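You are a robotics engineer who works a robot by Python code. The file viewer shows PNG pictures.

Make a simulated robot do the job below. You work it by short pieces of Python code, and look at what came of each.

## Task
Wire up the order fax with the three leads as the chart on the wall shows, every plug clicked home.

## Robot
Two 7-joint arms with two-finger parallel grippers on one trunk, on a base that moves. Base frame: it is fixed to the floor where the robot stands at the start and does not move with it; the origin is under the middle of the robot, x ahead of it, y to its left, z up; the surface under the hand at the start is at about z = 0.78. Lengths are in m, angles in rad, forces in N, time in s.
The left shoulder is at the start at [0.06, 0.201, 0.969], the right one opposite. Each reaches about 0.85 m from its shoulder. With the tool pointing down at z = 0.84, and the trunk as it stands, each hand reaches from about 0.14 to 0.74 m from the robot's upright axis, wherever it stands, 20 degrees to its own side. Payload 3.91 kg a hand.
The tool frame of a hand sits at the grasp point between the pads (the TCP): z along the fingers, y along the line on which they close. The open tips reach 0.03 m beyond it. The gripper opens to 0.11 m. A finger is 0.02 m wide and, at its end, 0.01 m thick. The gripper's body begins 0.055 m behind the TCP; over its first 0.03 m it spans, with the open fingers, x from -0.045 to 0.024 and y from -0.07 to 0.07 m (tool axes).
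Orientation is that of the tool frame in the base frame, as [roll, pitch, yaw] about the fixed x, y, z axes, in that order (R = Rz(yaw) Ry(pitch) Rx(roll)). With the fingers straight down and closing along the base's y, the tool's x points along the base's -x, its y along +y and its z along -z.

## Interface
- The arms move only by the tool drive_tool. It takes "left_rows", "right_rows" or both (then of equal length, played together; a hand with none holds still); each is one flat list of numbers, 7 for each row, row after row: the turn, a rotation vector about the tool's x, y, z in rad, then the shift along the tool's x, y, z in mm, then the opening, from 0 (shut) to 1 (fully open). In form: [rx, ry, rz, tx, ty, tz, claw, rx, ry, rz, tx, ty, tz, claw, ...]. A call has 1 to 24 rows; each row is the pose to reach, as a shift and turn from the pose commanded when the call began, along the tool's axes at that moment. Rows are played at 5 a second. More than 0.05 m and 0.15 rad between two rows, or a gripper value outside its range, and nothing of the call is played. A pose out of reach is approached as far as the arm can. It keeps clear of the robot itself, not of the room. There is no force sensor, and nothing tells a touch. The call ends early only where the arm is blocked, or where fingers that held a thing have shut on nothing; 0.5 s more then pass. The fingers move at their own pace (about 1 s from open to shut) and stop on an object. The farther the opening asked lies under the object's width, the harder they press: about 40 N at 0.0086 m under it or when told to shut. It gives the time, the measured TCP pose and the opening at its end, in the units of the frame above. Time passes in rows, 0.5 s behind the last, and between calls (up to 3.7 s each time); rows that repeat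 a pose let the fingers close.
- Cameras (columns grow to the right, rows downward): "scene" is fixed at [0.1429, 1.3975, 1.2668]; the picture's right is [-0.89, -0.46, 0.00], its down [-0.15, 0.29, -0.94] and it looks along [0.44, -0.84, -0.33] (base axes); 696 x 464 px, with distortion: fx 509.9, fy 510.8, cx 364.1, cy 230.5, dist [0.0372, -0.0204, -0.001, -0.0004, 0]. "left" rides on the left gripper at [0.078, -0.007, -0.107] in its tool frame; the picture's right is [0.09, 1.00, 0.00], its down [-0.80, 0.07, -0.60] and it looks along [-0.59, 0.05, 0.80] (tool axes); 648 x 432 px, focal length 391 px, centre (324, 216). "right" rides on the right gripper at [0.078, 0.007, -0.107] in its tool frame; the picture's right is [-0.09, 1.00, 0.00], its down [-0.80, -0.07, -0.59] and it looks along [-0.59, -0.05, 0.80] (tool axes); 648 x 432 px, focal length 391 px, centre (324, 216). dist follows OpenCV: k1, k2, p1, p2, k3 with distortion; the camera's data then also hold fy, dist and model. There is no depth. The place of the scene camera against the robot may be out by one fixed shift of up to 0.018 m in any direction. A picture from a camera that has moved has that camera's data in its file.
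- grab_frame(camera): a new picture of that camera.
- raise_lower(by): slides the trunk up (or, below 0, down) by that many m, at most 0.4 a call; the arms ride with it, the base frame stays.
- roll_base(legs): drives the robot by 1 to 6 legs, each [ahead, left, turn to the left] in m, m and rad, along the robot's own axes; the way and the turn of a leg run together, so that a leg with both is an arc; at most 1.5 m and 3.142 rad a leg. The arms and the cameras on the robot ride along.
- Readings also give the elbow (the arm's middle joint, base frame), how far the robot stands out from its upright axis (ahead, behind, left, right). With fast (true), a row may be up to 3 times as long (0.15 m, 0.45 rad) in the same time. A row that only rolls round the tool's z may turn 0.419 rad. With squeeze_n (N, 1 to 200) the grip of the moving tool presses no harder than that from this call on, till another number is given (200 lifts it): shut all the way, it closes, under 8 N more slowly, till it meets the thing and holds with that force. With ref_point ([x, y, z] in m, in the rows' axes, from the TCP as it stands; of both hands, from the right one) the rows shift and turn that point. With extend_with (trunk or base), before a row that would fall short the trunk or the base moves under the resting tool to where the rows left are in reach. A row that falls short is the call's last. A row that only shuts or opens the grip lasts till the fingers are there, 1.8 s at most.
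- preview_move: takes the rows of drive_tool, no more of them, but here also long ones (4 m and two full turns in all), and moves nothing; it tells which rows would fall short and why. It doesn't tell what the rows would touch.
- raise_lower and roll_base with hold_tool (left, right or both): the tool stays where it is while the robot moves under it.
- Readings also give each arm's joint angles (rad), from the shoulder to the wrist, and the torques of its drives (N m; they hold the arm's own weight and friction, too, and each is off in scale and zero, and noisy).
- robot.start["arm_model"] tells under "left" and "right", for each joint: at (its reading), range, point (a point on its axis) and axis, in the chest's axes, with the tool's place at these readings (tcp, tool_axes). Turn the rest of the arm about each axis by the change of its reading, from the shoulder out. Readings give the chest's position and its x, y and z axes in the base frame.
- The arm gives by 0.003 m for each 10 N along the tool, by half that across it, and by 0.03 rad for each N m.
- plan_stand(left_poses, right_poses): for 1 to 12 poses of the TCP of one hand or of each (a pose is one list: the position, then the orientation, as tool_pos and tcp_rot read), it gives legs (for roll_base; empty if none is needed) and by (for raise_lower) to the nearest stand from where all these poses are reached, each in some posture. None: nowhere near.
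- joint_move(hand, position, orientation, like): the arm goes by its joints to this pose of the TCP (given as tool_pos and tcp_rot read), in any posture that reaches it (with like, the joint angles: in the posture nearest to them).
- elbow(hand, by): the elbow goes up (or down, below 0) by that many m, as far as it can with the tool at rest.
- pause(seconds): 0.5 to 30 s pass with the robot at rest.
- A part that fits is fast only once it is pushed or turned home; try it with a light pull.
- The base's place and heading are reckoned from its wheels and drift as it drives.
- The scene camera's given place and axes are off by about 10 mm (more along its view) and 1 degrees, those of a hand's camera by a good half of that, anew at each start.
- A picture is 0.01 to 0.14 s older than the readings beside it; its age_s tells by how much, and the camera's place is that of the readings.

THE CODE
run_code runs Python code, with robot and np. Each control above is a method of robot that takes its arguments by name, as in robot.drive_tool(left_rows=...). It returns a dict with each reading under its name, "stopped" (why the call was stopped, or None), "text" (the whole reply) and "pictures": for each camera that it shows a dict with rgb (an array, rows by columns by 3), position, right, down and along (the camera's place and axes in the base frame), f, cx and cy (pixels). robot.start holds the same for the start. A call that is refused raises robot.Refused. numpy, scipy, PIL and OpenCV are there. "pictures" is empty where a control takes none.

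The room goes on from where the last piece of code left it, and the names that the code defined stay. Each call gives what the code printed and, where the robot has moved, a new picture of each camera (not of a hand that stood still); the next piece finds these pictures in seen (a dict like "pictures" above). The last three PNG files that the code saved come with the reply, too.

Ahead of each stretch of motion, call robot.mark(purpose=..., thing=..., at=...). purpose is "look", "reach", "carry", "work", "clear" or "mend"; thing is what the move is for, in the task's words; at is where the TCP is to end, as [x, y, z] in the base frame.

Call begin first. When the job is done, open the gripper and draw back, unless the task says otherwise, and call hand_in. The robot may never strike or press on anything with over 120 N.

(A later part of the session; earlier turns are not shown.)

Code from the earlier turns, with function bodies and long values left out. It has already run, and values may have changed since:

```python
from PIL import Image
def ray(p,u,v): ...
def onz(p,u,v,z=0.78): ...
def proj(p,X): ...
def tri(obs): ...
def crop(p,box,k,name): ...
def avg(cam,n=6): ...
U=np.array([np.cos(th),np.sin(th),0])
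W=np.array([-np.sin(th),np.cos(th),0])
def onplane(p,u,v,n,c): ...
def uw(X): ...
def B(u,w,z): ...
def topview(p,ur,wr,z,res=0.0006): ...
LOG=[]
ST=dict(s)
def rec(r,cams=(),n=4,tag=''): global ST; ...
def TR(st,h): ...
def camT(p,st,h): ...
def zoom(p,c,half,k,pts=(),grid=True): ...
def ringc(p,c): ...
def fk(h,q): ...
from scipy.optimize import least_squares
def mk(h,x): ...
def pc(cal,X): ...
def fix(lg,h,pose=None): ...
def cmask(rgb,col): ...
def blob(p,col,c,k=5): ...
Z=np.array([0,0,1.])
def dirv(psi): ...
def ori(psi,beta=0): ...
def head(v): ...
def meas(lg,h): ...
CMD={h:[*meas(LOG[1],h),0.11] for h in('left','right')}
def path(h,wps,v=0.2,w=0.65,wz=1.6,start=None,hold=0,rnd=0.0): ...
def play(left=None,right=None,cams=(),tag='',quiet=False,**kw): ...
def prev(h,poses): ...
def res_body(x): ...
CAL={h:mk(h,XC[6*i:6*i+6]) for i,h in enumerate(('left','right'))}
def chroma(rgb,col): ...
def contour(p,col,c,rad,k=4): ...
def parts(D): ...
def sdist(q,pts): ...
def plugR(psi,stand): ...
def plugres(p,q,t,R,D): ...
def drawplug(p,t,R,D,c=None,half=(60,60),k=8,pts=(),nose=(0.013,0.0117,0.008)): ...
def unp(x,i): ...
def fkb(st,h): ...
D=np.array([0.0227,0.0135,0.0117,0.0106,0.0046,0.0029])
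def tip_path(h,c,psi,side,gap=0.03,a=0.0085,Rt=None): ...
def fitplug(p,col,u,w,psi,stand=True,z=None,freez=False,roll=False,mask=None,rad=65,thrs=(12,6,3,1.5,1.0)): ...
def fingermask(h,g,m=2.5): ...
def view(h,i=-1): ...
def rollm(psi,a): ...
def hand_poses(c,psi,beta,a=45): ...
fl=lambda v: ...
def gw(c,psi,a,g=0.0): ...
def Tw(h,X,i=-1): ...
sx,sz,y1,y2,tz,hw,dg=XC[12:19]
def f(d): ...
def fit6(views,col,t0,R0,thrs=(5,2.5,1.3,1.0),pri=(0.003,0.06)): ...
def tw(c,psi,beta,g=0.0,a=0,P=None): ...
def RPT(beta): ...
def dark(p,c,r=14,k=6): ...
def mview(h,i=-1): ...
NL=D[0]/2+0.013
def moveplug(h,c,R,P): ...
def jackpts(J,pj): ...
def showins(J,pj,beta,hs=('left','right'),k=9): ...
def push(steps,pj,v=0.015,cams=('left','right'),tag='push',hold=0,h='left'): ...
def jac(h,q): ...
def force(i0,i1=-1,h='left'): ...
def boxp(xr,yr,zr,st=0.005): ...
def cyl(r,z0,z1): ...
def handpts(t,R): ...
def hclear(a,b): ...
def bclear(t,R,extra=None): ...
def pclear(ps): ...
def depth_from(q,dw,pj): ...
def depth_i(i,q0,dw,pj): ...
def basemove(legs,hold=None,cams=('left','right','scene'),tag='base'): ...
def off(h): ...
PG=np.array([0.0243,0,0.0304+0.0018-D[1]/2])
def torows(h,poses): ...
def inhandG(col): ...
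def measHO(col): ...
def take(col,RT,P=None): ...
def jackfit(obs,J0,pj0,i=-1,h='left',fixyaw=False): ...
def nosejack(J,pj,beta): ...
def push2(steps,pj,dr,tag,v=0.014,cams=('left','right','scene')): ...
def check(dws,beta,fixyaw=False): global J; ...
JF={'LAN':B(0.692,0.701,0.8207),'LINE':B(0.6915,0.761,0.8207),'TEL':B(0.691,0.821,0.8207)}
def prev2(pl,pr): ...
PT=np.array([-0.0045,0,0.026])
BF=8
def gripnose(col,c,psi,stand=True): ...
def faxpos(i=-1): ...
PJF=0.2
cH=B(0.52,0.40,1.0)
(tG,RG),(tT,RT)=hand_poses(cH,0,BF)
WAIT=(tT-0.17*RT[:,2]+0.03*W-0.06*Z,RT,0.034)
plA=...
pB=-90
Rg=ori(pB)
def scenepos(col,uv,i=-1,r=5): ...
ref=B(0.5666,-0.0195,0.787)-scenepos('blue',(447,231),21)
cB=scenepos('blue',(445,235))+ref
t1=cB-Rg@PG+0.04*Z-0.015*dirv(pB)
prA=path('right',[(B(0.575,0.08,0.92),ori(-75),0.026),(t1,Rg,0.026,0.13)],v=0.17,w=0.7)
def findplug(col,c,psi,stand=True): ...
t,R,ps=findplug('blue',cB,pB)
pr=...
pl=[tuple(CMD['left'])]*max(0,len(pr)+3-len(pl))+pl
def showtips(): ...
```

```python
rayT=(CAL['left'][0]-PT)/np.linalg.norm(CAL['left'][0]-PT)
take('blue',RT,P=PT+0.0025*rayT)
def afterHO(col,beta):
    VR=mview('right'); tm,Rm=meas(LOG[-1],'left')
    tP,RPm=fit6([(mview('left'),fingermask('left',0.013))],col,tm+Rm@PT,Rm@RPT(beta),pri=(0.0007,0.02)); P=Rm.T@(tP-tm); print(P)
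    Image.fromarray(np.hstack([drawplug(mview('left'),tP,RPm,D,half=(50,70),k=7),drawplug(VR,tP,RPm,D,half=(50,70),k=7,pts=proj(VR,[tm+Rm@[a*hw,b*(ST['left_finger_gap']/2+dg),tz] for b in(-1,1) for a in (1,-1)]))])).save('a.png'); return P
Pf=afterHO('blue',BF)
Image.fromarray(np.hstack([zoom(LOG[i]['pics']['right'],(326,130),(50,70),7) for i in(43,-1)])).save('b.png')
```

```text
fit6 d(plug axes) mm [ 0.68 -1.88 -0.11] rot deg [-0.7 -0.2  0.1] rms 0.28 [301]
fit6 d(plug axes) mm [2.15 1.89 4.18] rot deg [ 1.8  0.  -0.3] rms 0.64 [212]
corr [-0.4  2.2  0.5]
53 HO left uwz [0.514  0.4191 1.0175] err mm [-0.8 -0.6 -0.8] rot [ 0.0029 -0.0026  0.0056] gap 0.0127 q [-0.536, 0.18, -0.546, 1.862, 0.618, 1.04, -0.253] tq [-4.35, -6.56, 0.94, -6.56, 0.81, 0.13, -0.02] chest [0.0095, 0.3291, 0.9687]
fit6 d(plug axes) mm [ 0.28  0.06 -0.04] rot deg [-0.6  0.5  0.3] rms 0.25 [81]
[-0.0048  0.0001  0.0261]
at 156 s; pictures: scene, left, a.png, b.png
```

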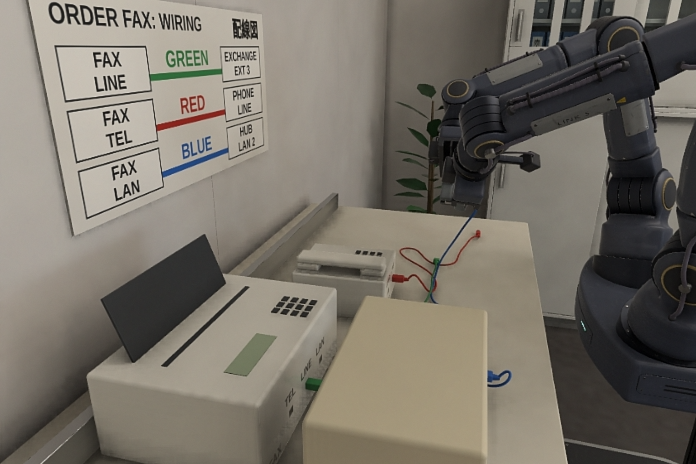

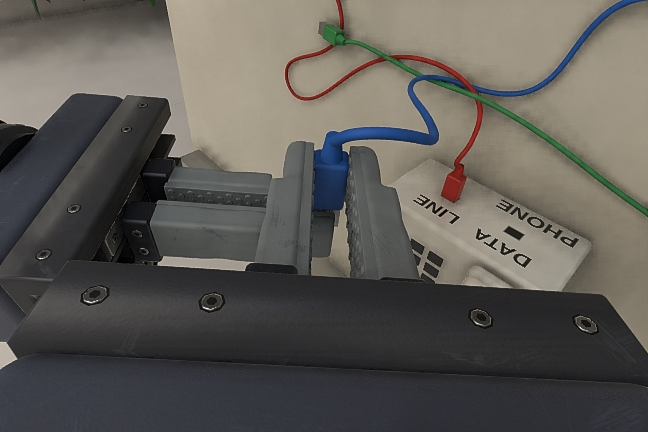

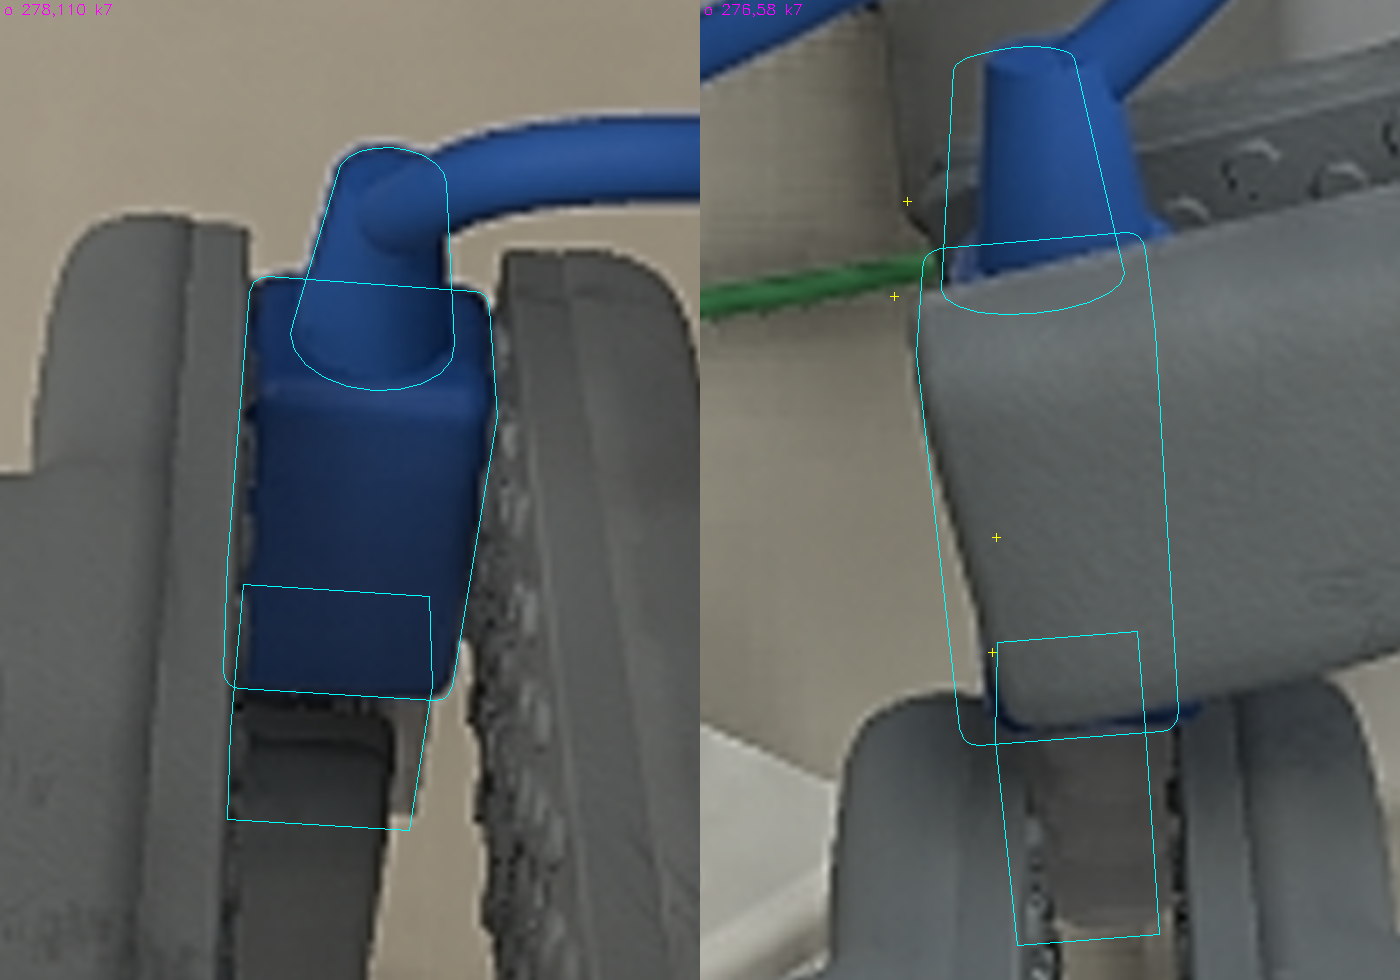

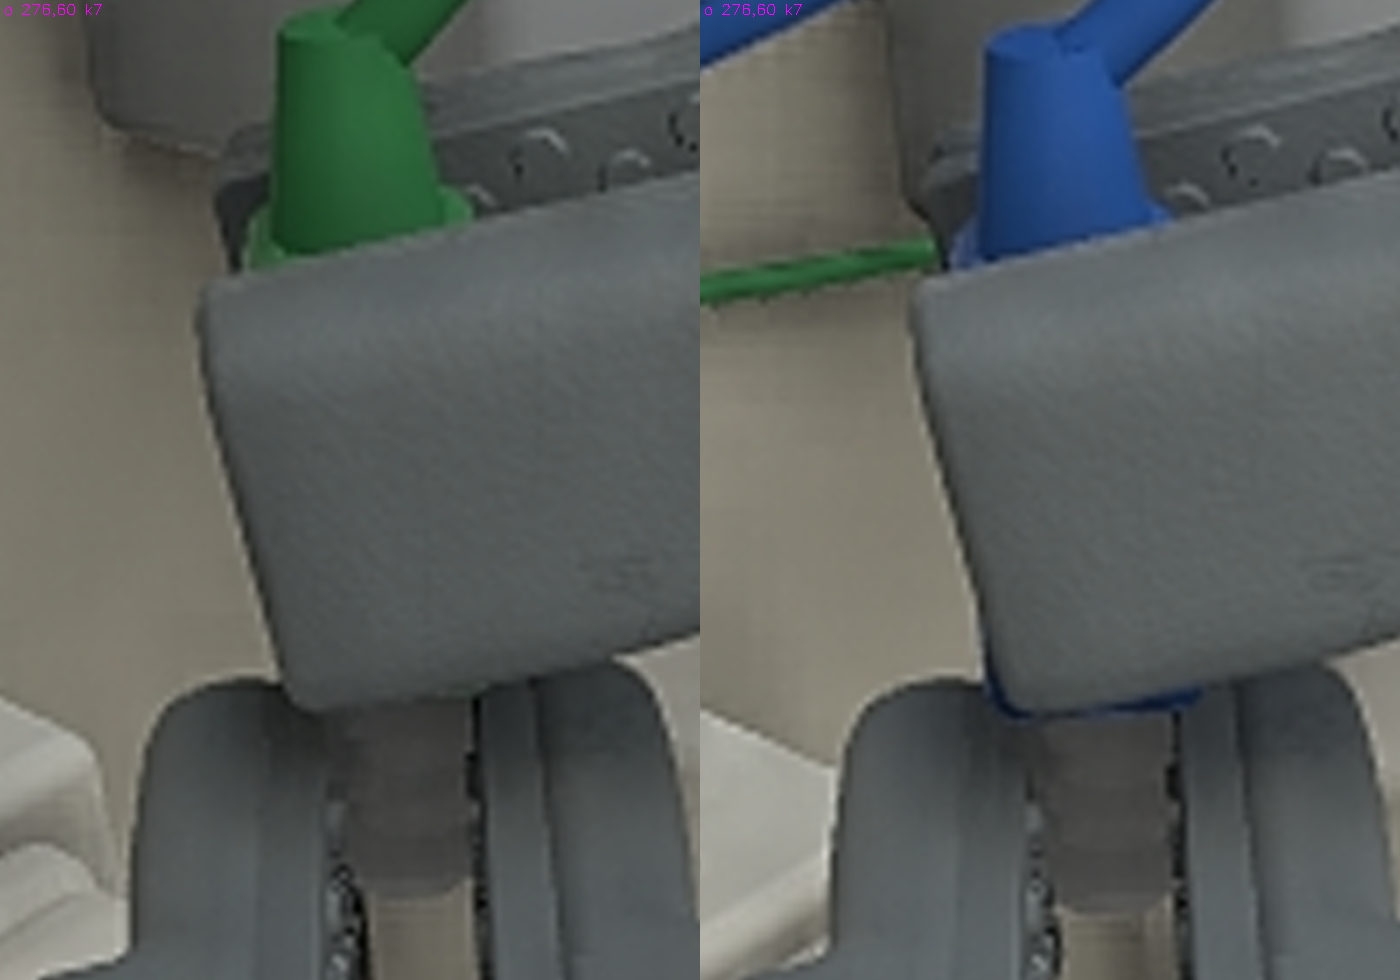

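```python
PIN=np.array([-0.0041,0.0,0.0250])
tG,RG,_=CMD['right']
pr=[(tG,RG,0.028)]+path('right',[(tG+0.014*U-0.03*RG[:,2],RG,0.028,0.07)],start=(tG,RG,0.028))
pl=[tuple(CMD['left'])]*3+path('left',[tw(B(0.59,0.53,0.955),0,BF,a=-16,P=PIN),tw(B(0.648,0.625,0.885),0,BF,P=PIN)+(0.11,),tw(B(0.659,0.668,0.829),PJF,BF,P=PIN)+(0.07,)],v=0.14)
assert prev2(pl,pr)
robot.mark(purpose='carry',thing='blue lead plug to fax LAN',at=fl(tw(JF['LAN']-0.012*U,0,BF)[0]))
play(left=pl,right=pr,cams=('left','right','scene'),tag='lan1')
Image.fromarray(zoom(LOG[-1]['pics']['scene'],(400,300),(130,120),5)).save('b.png')
```

```text
n 21 hands 0.005 L {'hub': 0.029, 'fax': 0.023} R {}
every row is in reach
54 lan1 left uwz [0.6513 0.6674 0.8524] err mm [-0.2 -0.6 -0.7] rot [ 0.0053 -0.0023  0.0044] gap 0.0127 q [-0.173, 0.738, -0.702, 1.377, 0.22, 0.902, -0.45] tq [-7.18, -16.49, -0.77, -6.76, 0.15, -0.15, -0.04] chest [0.01, 0.3293, 0.9689]
54 lan1 right uwz [0.5592 0.36   1.0389] err mm [ 0.9 -0.8 -0.2] rot [-0.0001 -0.003   0.0058] gap 0.0278 q [-0.895, 0.609, -0.744, 1.492, 0.895, 1.215, -0.091] tq [-4.91, -12.93, 0.41, -8.33, 0.63, 0.3, 0.04] chest [0.01, 0.3293, 0.9689]
at 161 s; pictures: scene, right, left, b.png
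```

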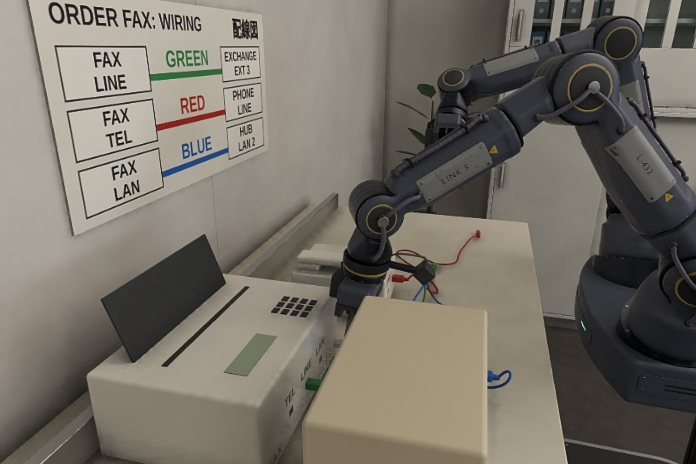

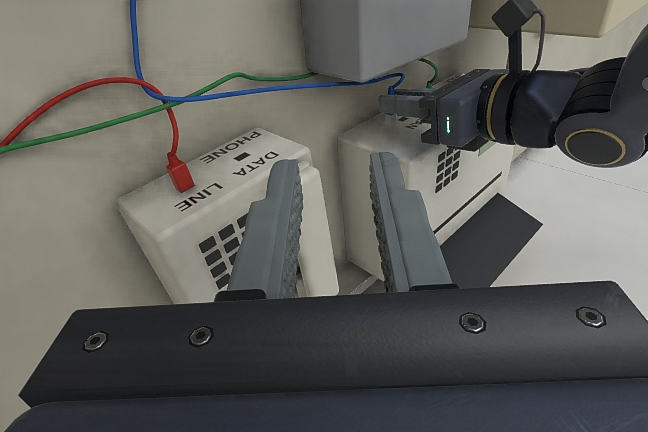

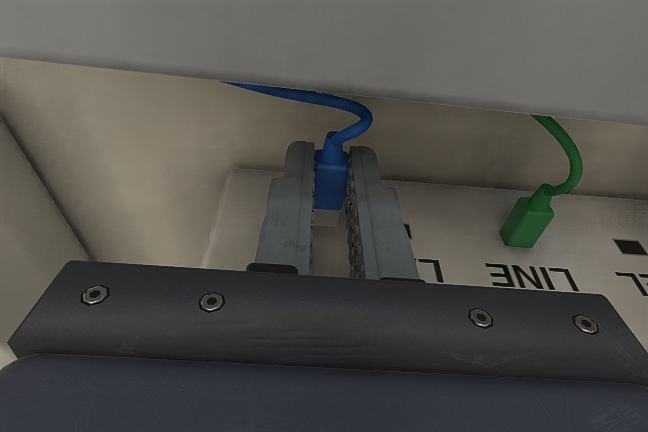

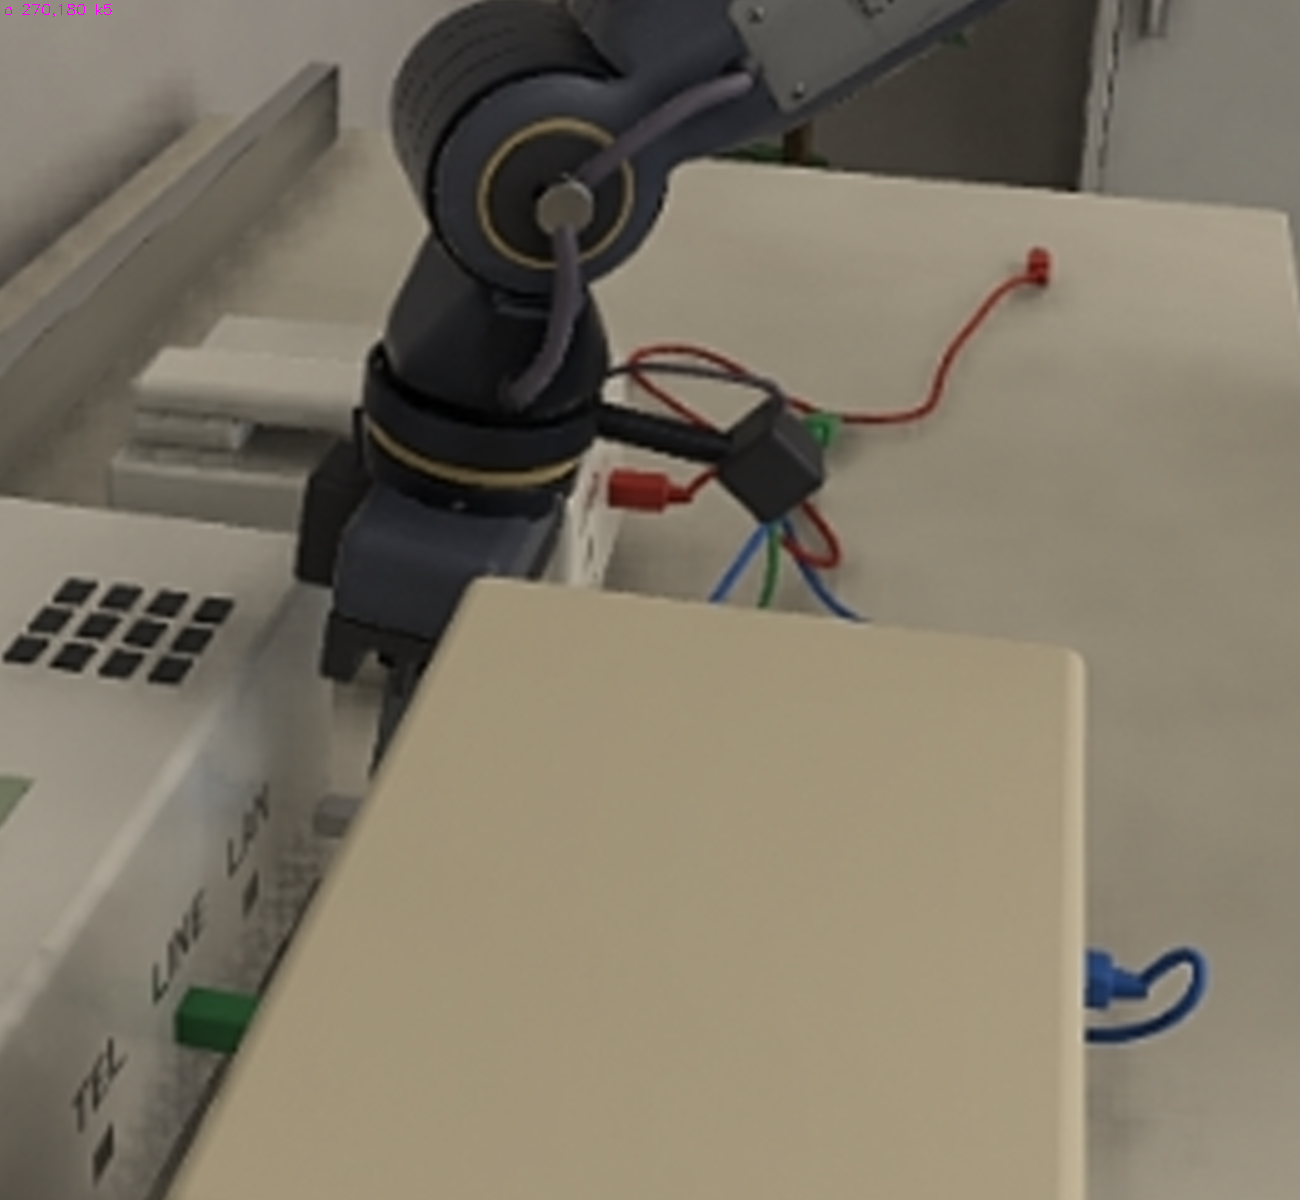

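```python
J=JF['LAN'].copy(); pj=PJF
V=mview('left'); print(proj(V,JF['TEL']),dark(V,(629,247),17))
Rj=ori(pj,BF); t1=J-dirv(pj)*(NL+0.0035)-Rj@PIN+0.5*off('left')
play(left=path('left',[(t1,Rj,0,0.04)]),cams=('left','right','scene'),tag='lan2'); i0=len(LOG)-1
V=mview('left'); q=proj(V,JF['TEL'])[0]; print(q,dark(V,q,24)); showins(J,pj,BF)
```

```text
[[631.2909 247.2114]] [630.1167 246.8579]
55 lan2 left uwz [0.6577 0.7024 0.8444] err mm [-0.2 -1.1 -0.9] rot [ 0.0061 -0.004   0.0041] gap 0.0127 q [-0.072, 0.766, -0.675, 1.299, 0.236, 0.927, -0.513] tq [-7.13, -17.35, -0.81, -6.68, 0.09, -0.19, -0.03] chest [0.01, 0.3294, 0.9689]
[578.3972 246.1897] [579.2317 246.8328]
nose-jack (fwd,left,up) mm [-3.5 -1.1 -0.4]
at 162 s; pictures: scene, left, a.png
```

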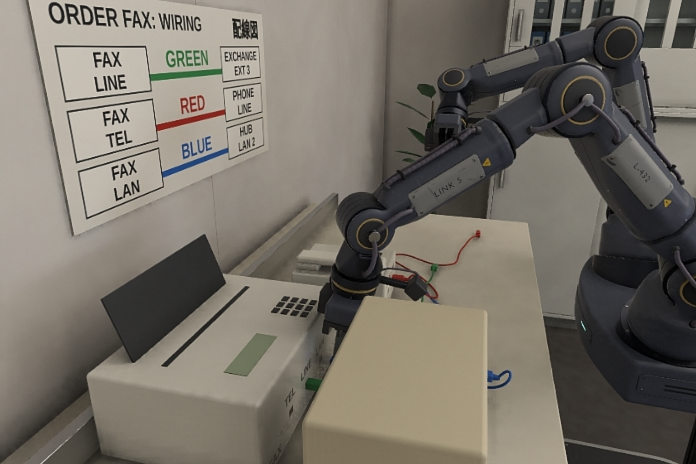

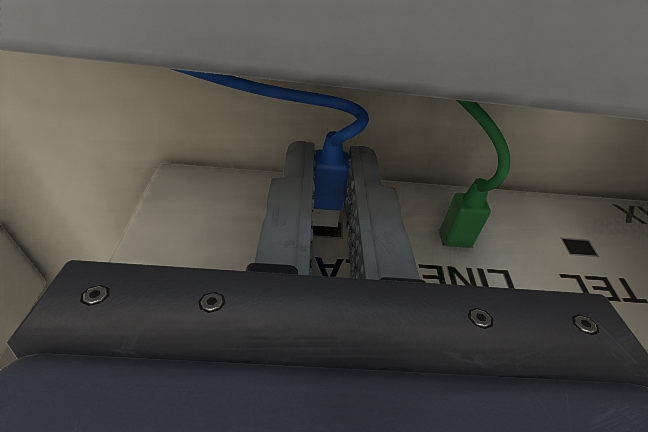

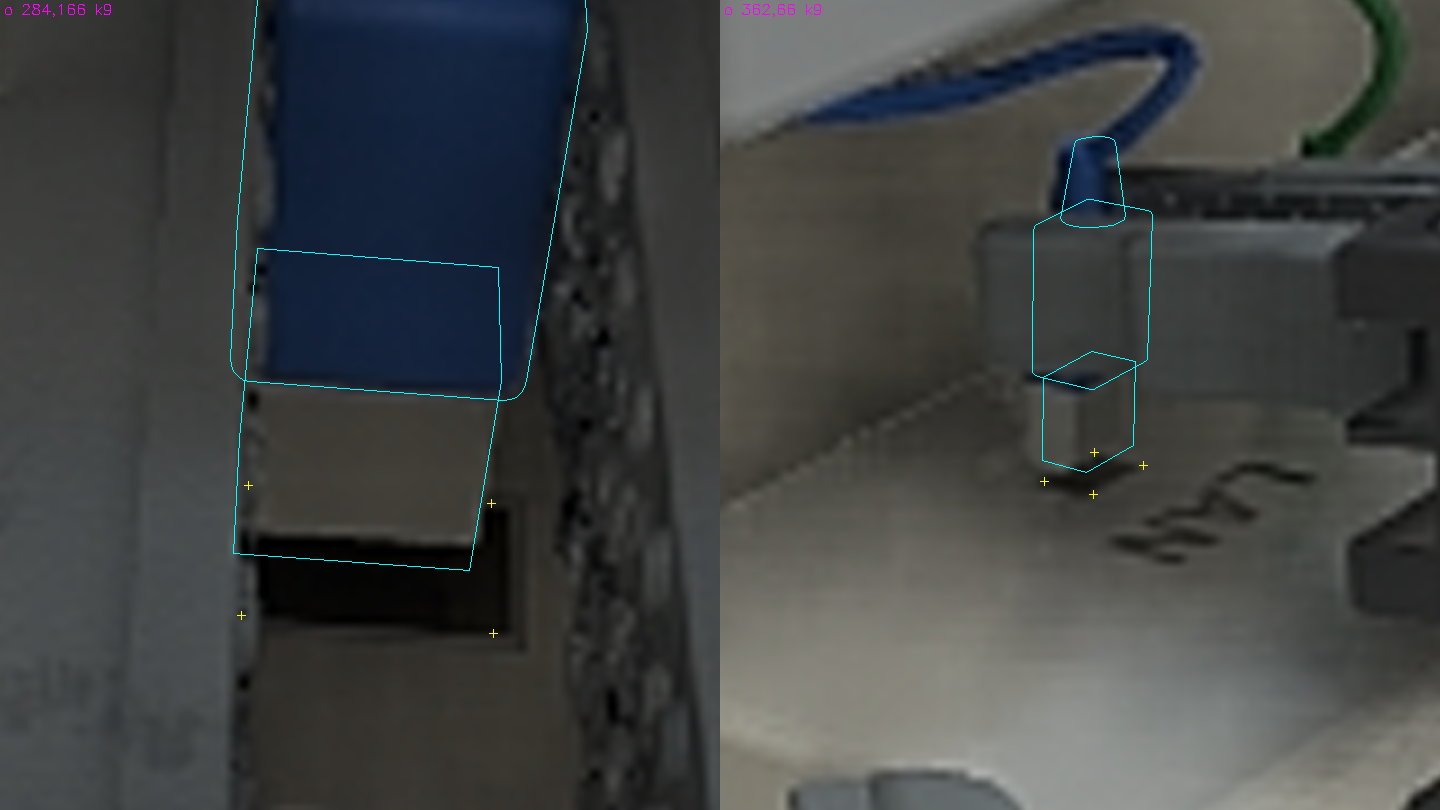

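```python
def check1(dw,q0=None,beta=None):
    tm,Rm=meas(LOG[-1],'left'); tP=tm+Rm@PIN; RP=plugR(pj,False); V=mview('left')
    q=dark(V,proj(V,J+dw*dirv(pj+90))[0] if q0 is None else q0,26)
    so=least_squares(lambda x:proj(V,tP+RP@[x[0],dw,0])[0]-q,[0.015],x_scale=1e-3); d=1000*(NL-so.x[0]); print(q,'depth mm %.1f'%d,so.fun); force(i0); return d
robot.mark(purpose='work',thing='blue plug into fax LAN',at=fl(CMD['left'][0]+0.017*dirv(pj)))
push2([(1.5,1.9,0.5),(18,0,0)],pj,None,'lan3',v=0.014); d=check1(0.12); showins(J,pj,BF)
```

```text
56 lan3 left uwz [0.6744 0.7037 0.8461] err mm [-3.  -1.8  0.3] rot [0.0084 0.0094 0.0039] gap 0.0129 q [-0.045, 0.815, -0.663, 1.196, 0.241, 0.99, -0.497] tq [-9.77, -17.72, -0.4, -10.15, 0.7, -1.9, 0.02] chest [0.0091, 0.3289, 0.9689]
[594.0519 221.4199] depth mm 12.4 [1.7043 1.3956]
force by hand (u,w,z) N [8.  0.7 1.4]
nose-jack (fwd,left,up) mm [12.9  0.   0.9]
at 165 s; pictures: scene, left, a.png
```

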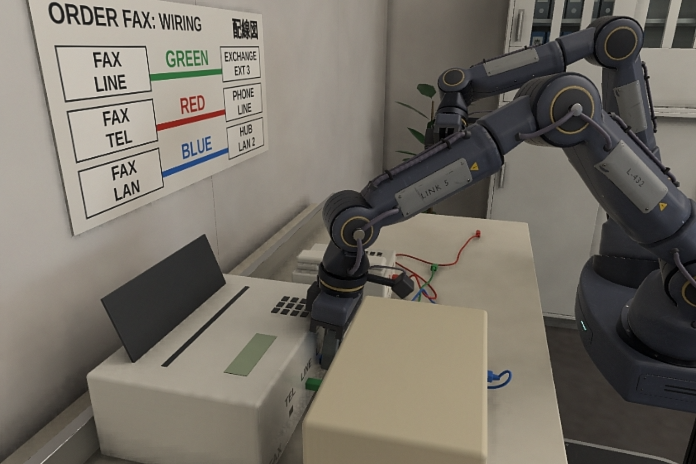

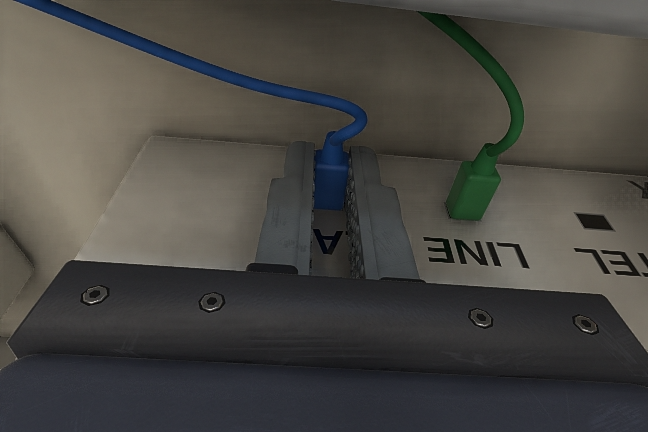

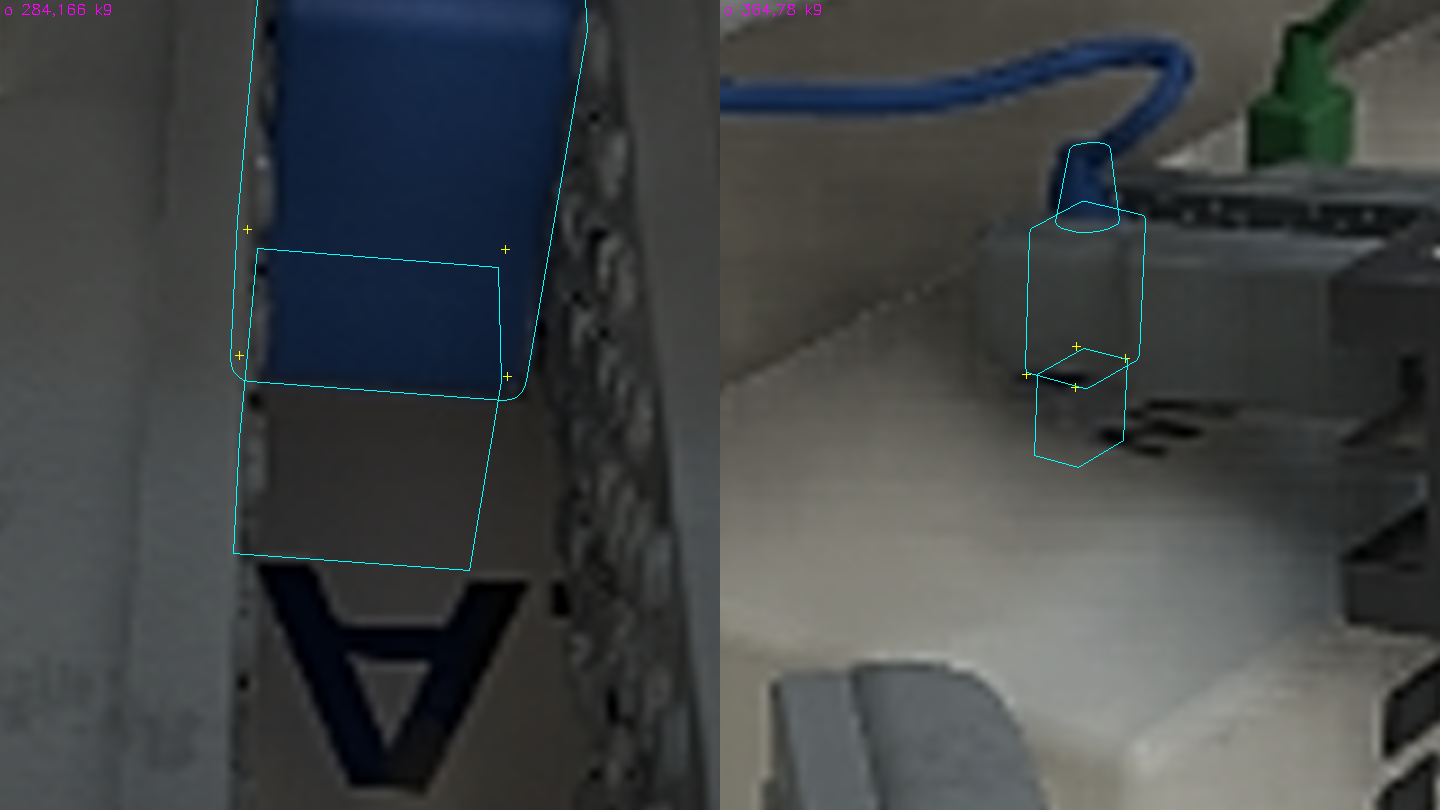

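```python
push2([(4,0,0)],pj,None,'lan4',v=0.012); d=check1(0.12)
assert d>11.7
robot.mark(purpose='work',thing='blue plug in fax LAN (light pull)',at=fl(CMD['left'][0]-0.01*dirv(pj)))
back=1000*off('left')@dirv(pj)+3.7
push2([(-back,0,0)],pj,None,'lan5',v=0.014); d=check1(0.12); print(faxpos())
Image.fromarray(zoom(LOG[-1]['pics']['scene'],(435,268),(55,42),11)).save('b.png')
print(uw(scenepos('green',(434,267))+ref), uw(scenepos('green',(451,245),40)+ref))
```

```text
57 lan4 left uwz [0.6746 0.7041 0.8462] err mm [-6.8 -1.4  0.5] rot [0.0104 0.0159 0.0051] gap 0.0129 q [-0.04, 0.824, -0.661, 1.178, 0.241, 1.007, -0.496] tq [-9.54, -17.49, 0.19, -13.19, 1.25, -3.59, 0.05] chest [0.0102, 0.328, 0.9695]
[594.347  221.3672] depth mm 12.4 [2.0058 1.6221]
force by hand (u,w,z) N [16.   2.1  0.1]
58 lan5 left uwz [0.674  0.7036 0.8459] err mm [ 3.  -1.9  0.1] rot [ 0.006  -0.0084  0.005 ] gap 0.0129 q [-0.051, 0.799, -0.661, 1.225, 0.241, 0.96, -0.504] tq [-5.07, -18.54, -1.45, -4.58, -0.48, 0.55, -0.06] chest [0.0126, 0.3296, 0.9693]
[593.7834 221.0065] depth mm 12.2 [1.3235 1.1148]
force by hand (u,w,z) N [-4.4  1.  -0.4]
[290.6128 410.7226]
[0.5718 0.2434 0.787 ] [0.5461 0.0878 0.787 ]
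at 167 s; pictures: scene, b.png
```

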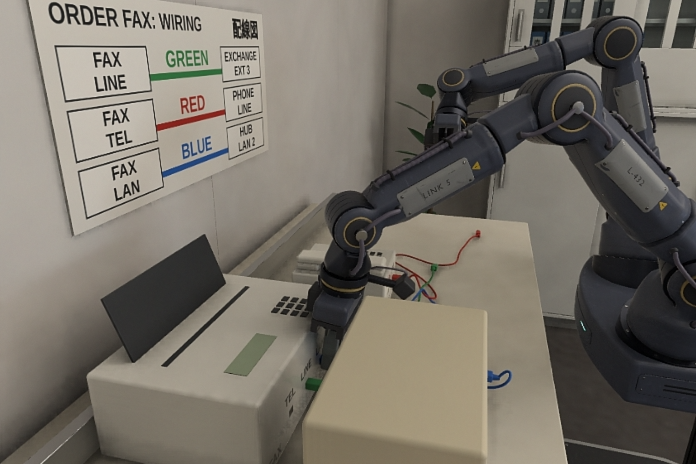

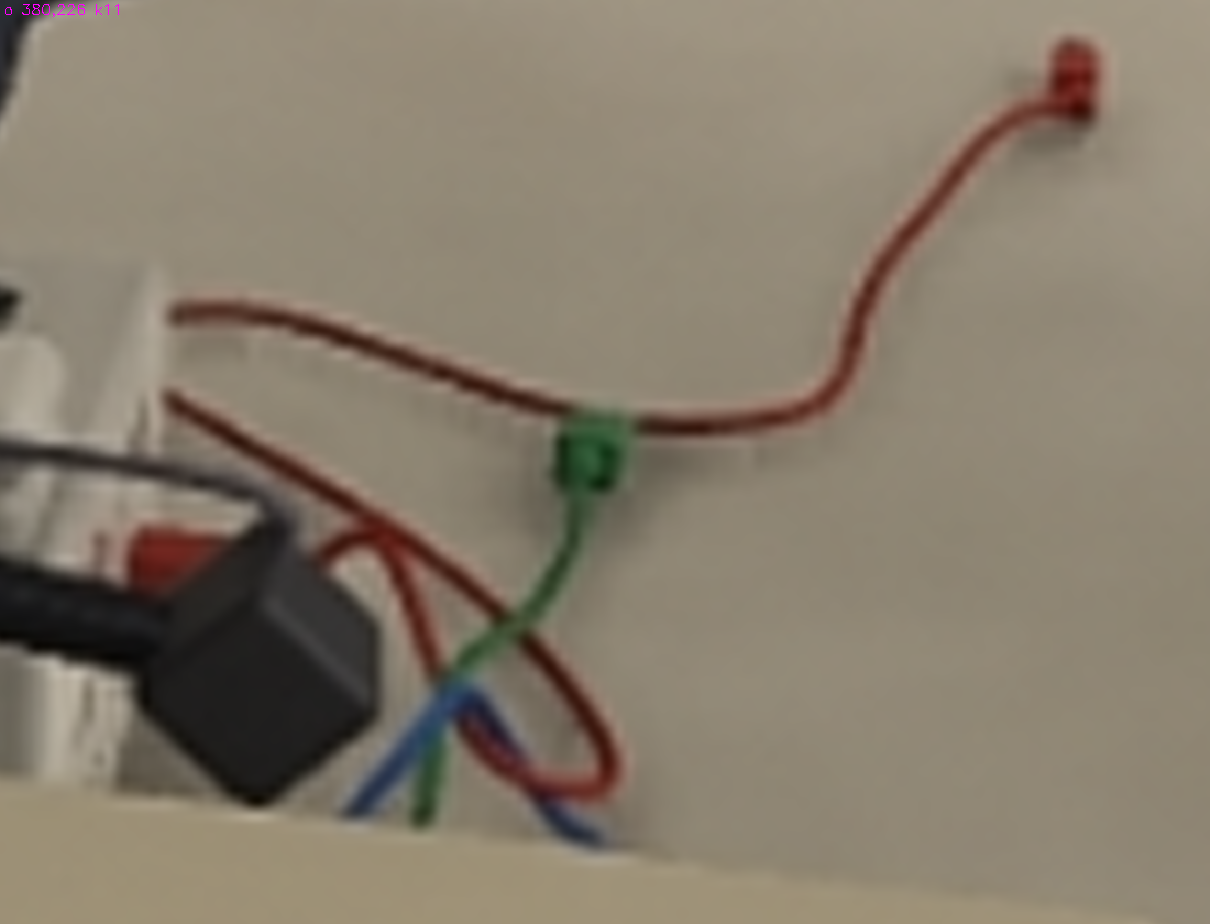

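```python
p,R,g=CMD['left']; p=p+0.003*U
WAIT=(B(0.47,0.55,1.03),rollm(0,-30)@ori(0,5),0.034)
plA=[(p,R,0.0),(p,R,0.026)]+path('left',[(p+0.04*Z-0.006*U,R,0.026,0.07),(p+0.10*Z-0.03*U-0.04*W,R,0.03,0.12),WAIT],start=(p,R,0.026),v=0.14,w=0.55)
cG=B(0.572,0.24,0.787); pG=-90; Rg=ori(pG); t1=cG-Rg@PG+0.06*Z-0.024*dirv(pG)
prA=path('right',[(t1+0.05*Z,ori(-78),0.028),(t1,Rg,0.028,0.13)],v=0.17,w=0.7)
assert prev2(plA[2:],prA)
robot.mark(purpose='clear',thing='blue plug in fax LAN',at=fl(WAIT[0]))
play(left=plA[:2],tag='open',quiet=True)
robot.mark(purpose='reach',thing='green lead plug',at=fl(cG-Rg@PG))
play(left=plA[2:],right=prA,cams=('left','right','scene'),tag='overG1')
V=mview('right'); c=blob(V,'green',proj(V,cG)[0],15)
Image.fromarray(zoom(V,c,(55,65),8)).save('a.png')
VL=mview('left'); Image.fromarray(zoom(VL,proj(VL,cG)[0]+(70,20),(120,70),6)).save('b.png')
```

```text
n 17 hands 0.196 L {'hub': 0.049, 'fax': 0.006} R {}
every row is in reach
60 overG1 left uwz [0.4702 0.5498 1.0296] err mm [ 0.2 -0.2 -0.4] rot [ 0.0012 -0.0041  0.0019] gap 0.0326 q [-0.513, -0.014, -0.668, 1.792, 0.185, 1.29, -0.18] tq [-3.14, -3.12, 1.37, -6.3, 0.58, 0.05, 0.01] chest [0.0107, 0.3289, 0.9679]
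60 overG1 right uwz [0.572  0.2407 0.8724] err mm [-0.   1.   0.1] rot [ 0.0025 -0.002   0.0012] gap 0.0278 q [-1.059, 1.1, -1.218, 1.566, 0.712, 1.164, 1.342] tq [-5.14, -16.65, -2.5, -5.72, -0.01, 0.06, -0.03] chest [0.0107, 0.3289, 0.9679]
at 172 s; pictures: scene, right, left, a.png, b.png
```

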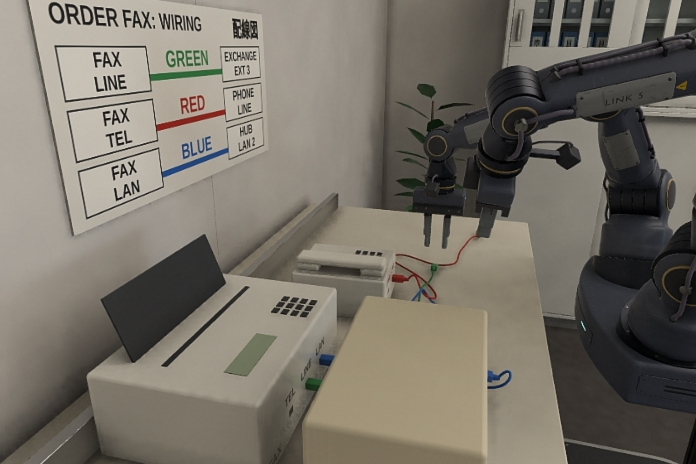

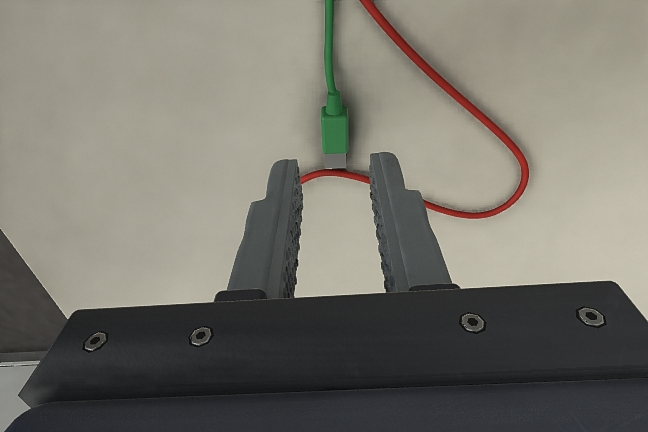

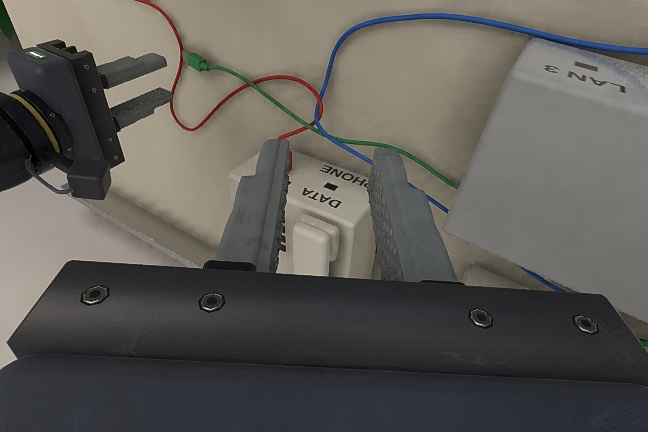

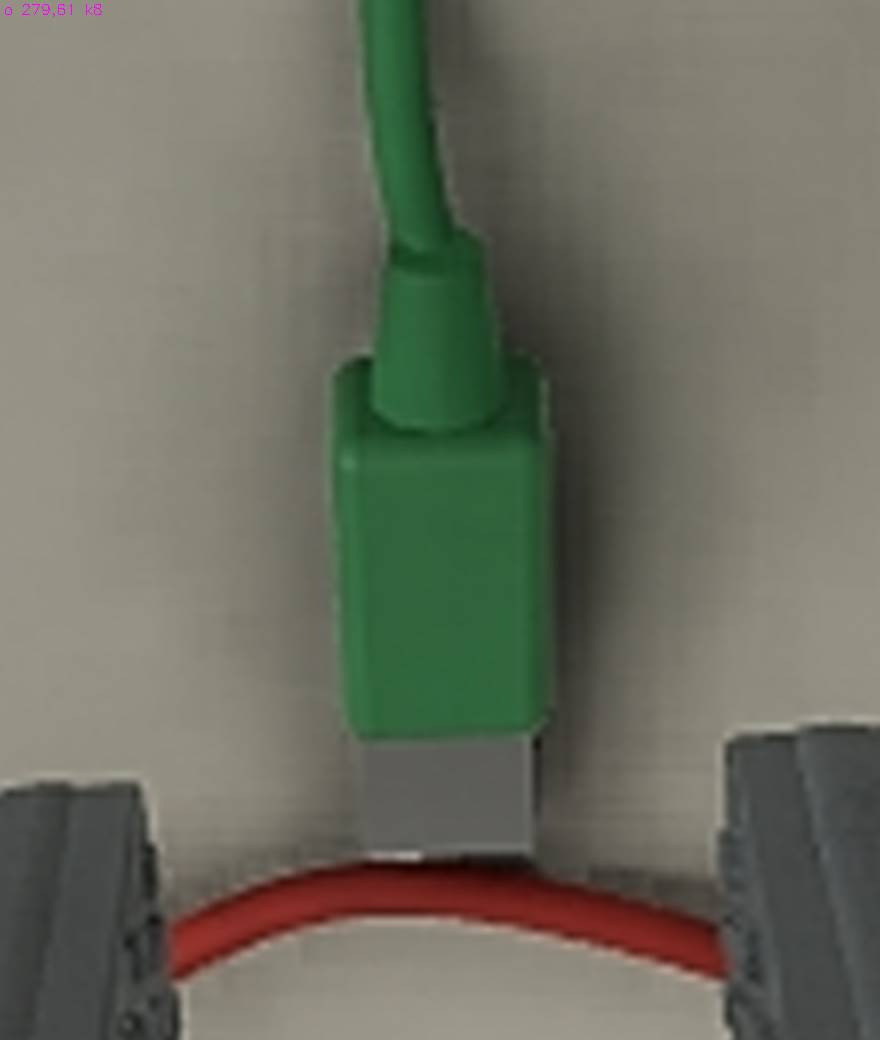

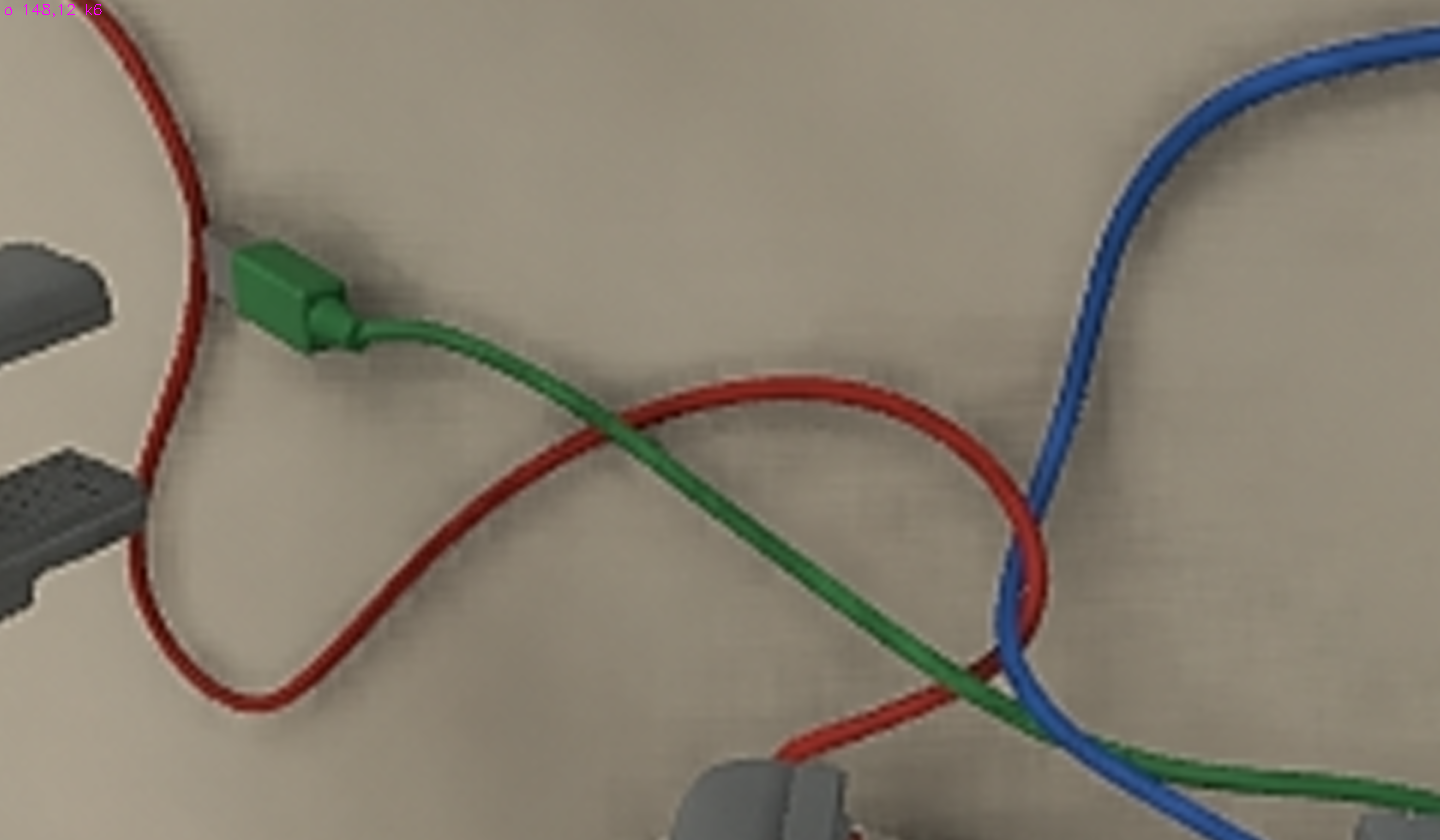

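```python
t,R,ps=findplug('green',cG,pG,stand=False)
V=mview('right'); VL=mview('left')
qL=blob(VL,'green',(197,62),9); VL2=dict(VL); dq=qL-proj(VL,t)[0]; print(dq); VL2['cx']+=dq[0]; VL2['cy']+=dq[1]
t6,R6=fit6([(V,None),(VL2,None)],'green',t,R,pri=(0.002,0.2)); print(uw(t6),head(R6[:,0]),np.degrees(np.arcsin(R6[2,0])))
Image.fromarray(np.hstack([drawplug(V,t6,R6,D,half=(40,54),k=8),drawplug(VL2,t6,R6,D,half=(22,27),k=16)])).save('a.png')
Image.fromarray(np.hstack([drawplug(V,t,R,D,half=(40,54),k=8),drawplug(VL2,t,R,D,half=(22,27),k=16)])).save('b.png')
```

```text
green uwz [0.5719 0.2368 0.7859] psi -93.0 roll 0.0 rms 0.27 n 207
[-0.6478  0.3906]
fit6 d(plug axes) mm [ 0.39  0.04 -0.46] rot deg [0.5 9.2 0.2] rms 0.29 [207, 77]
[0.5719 0.2364 0.7854] -92.82969478336736 -9.218165633987795
at 172 s; pictures: a.png, b.png
```

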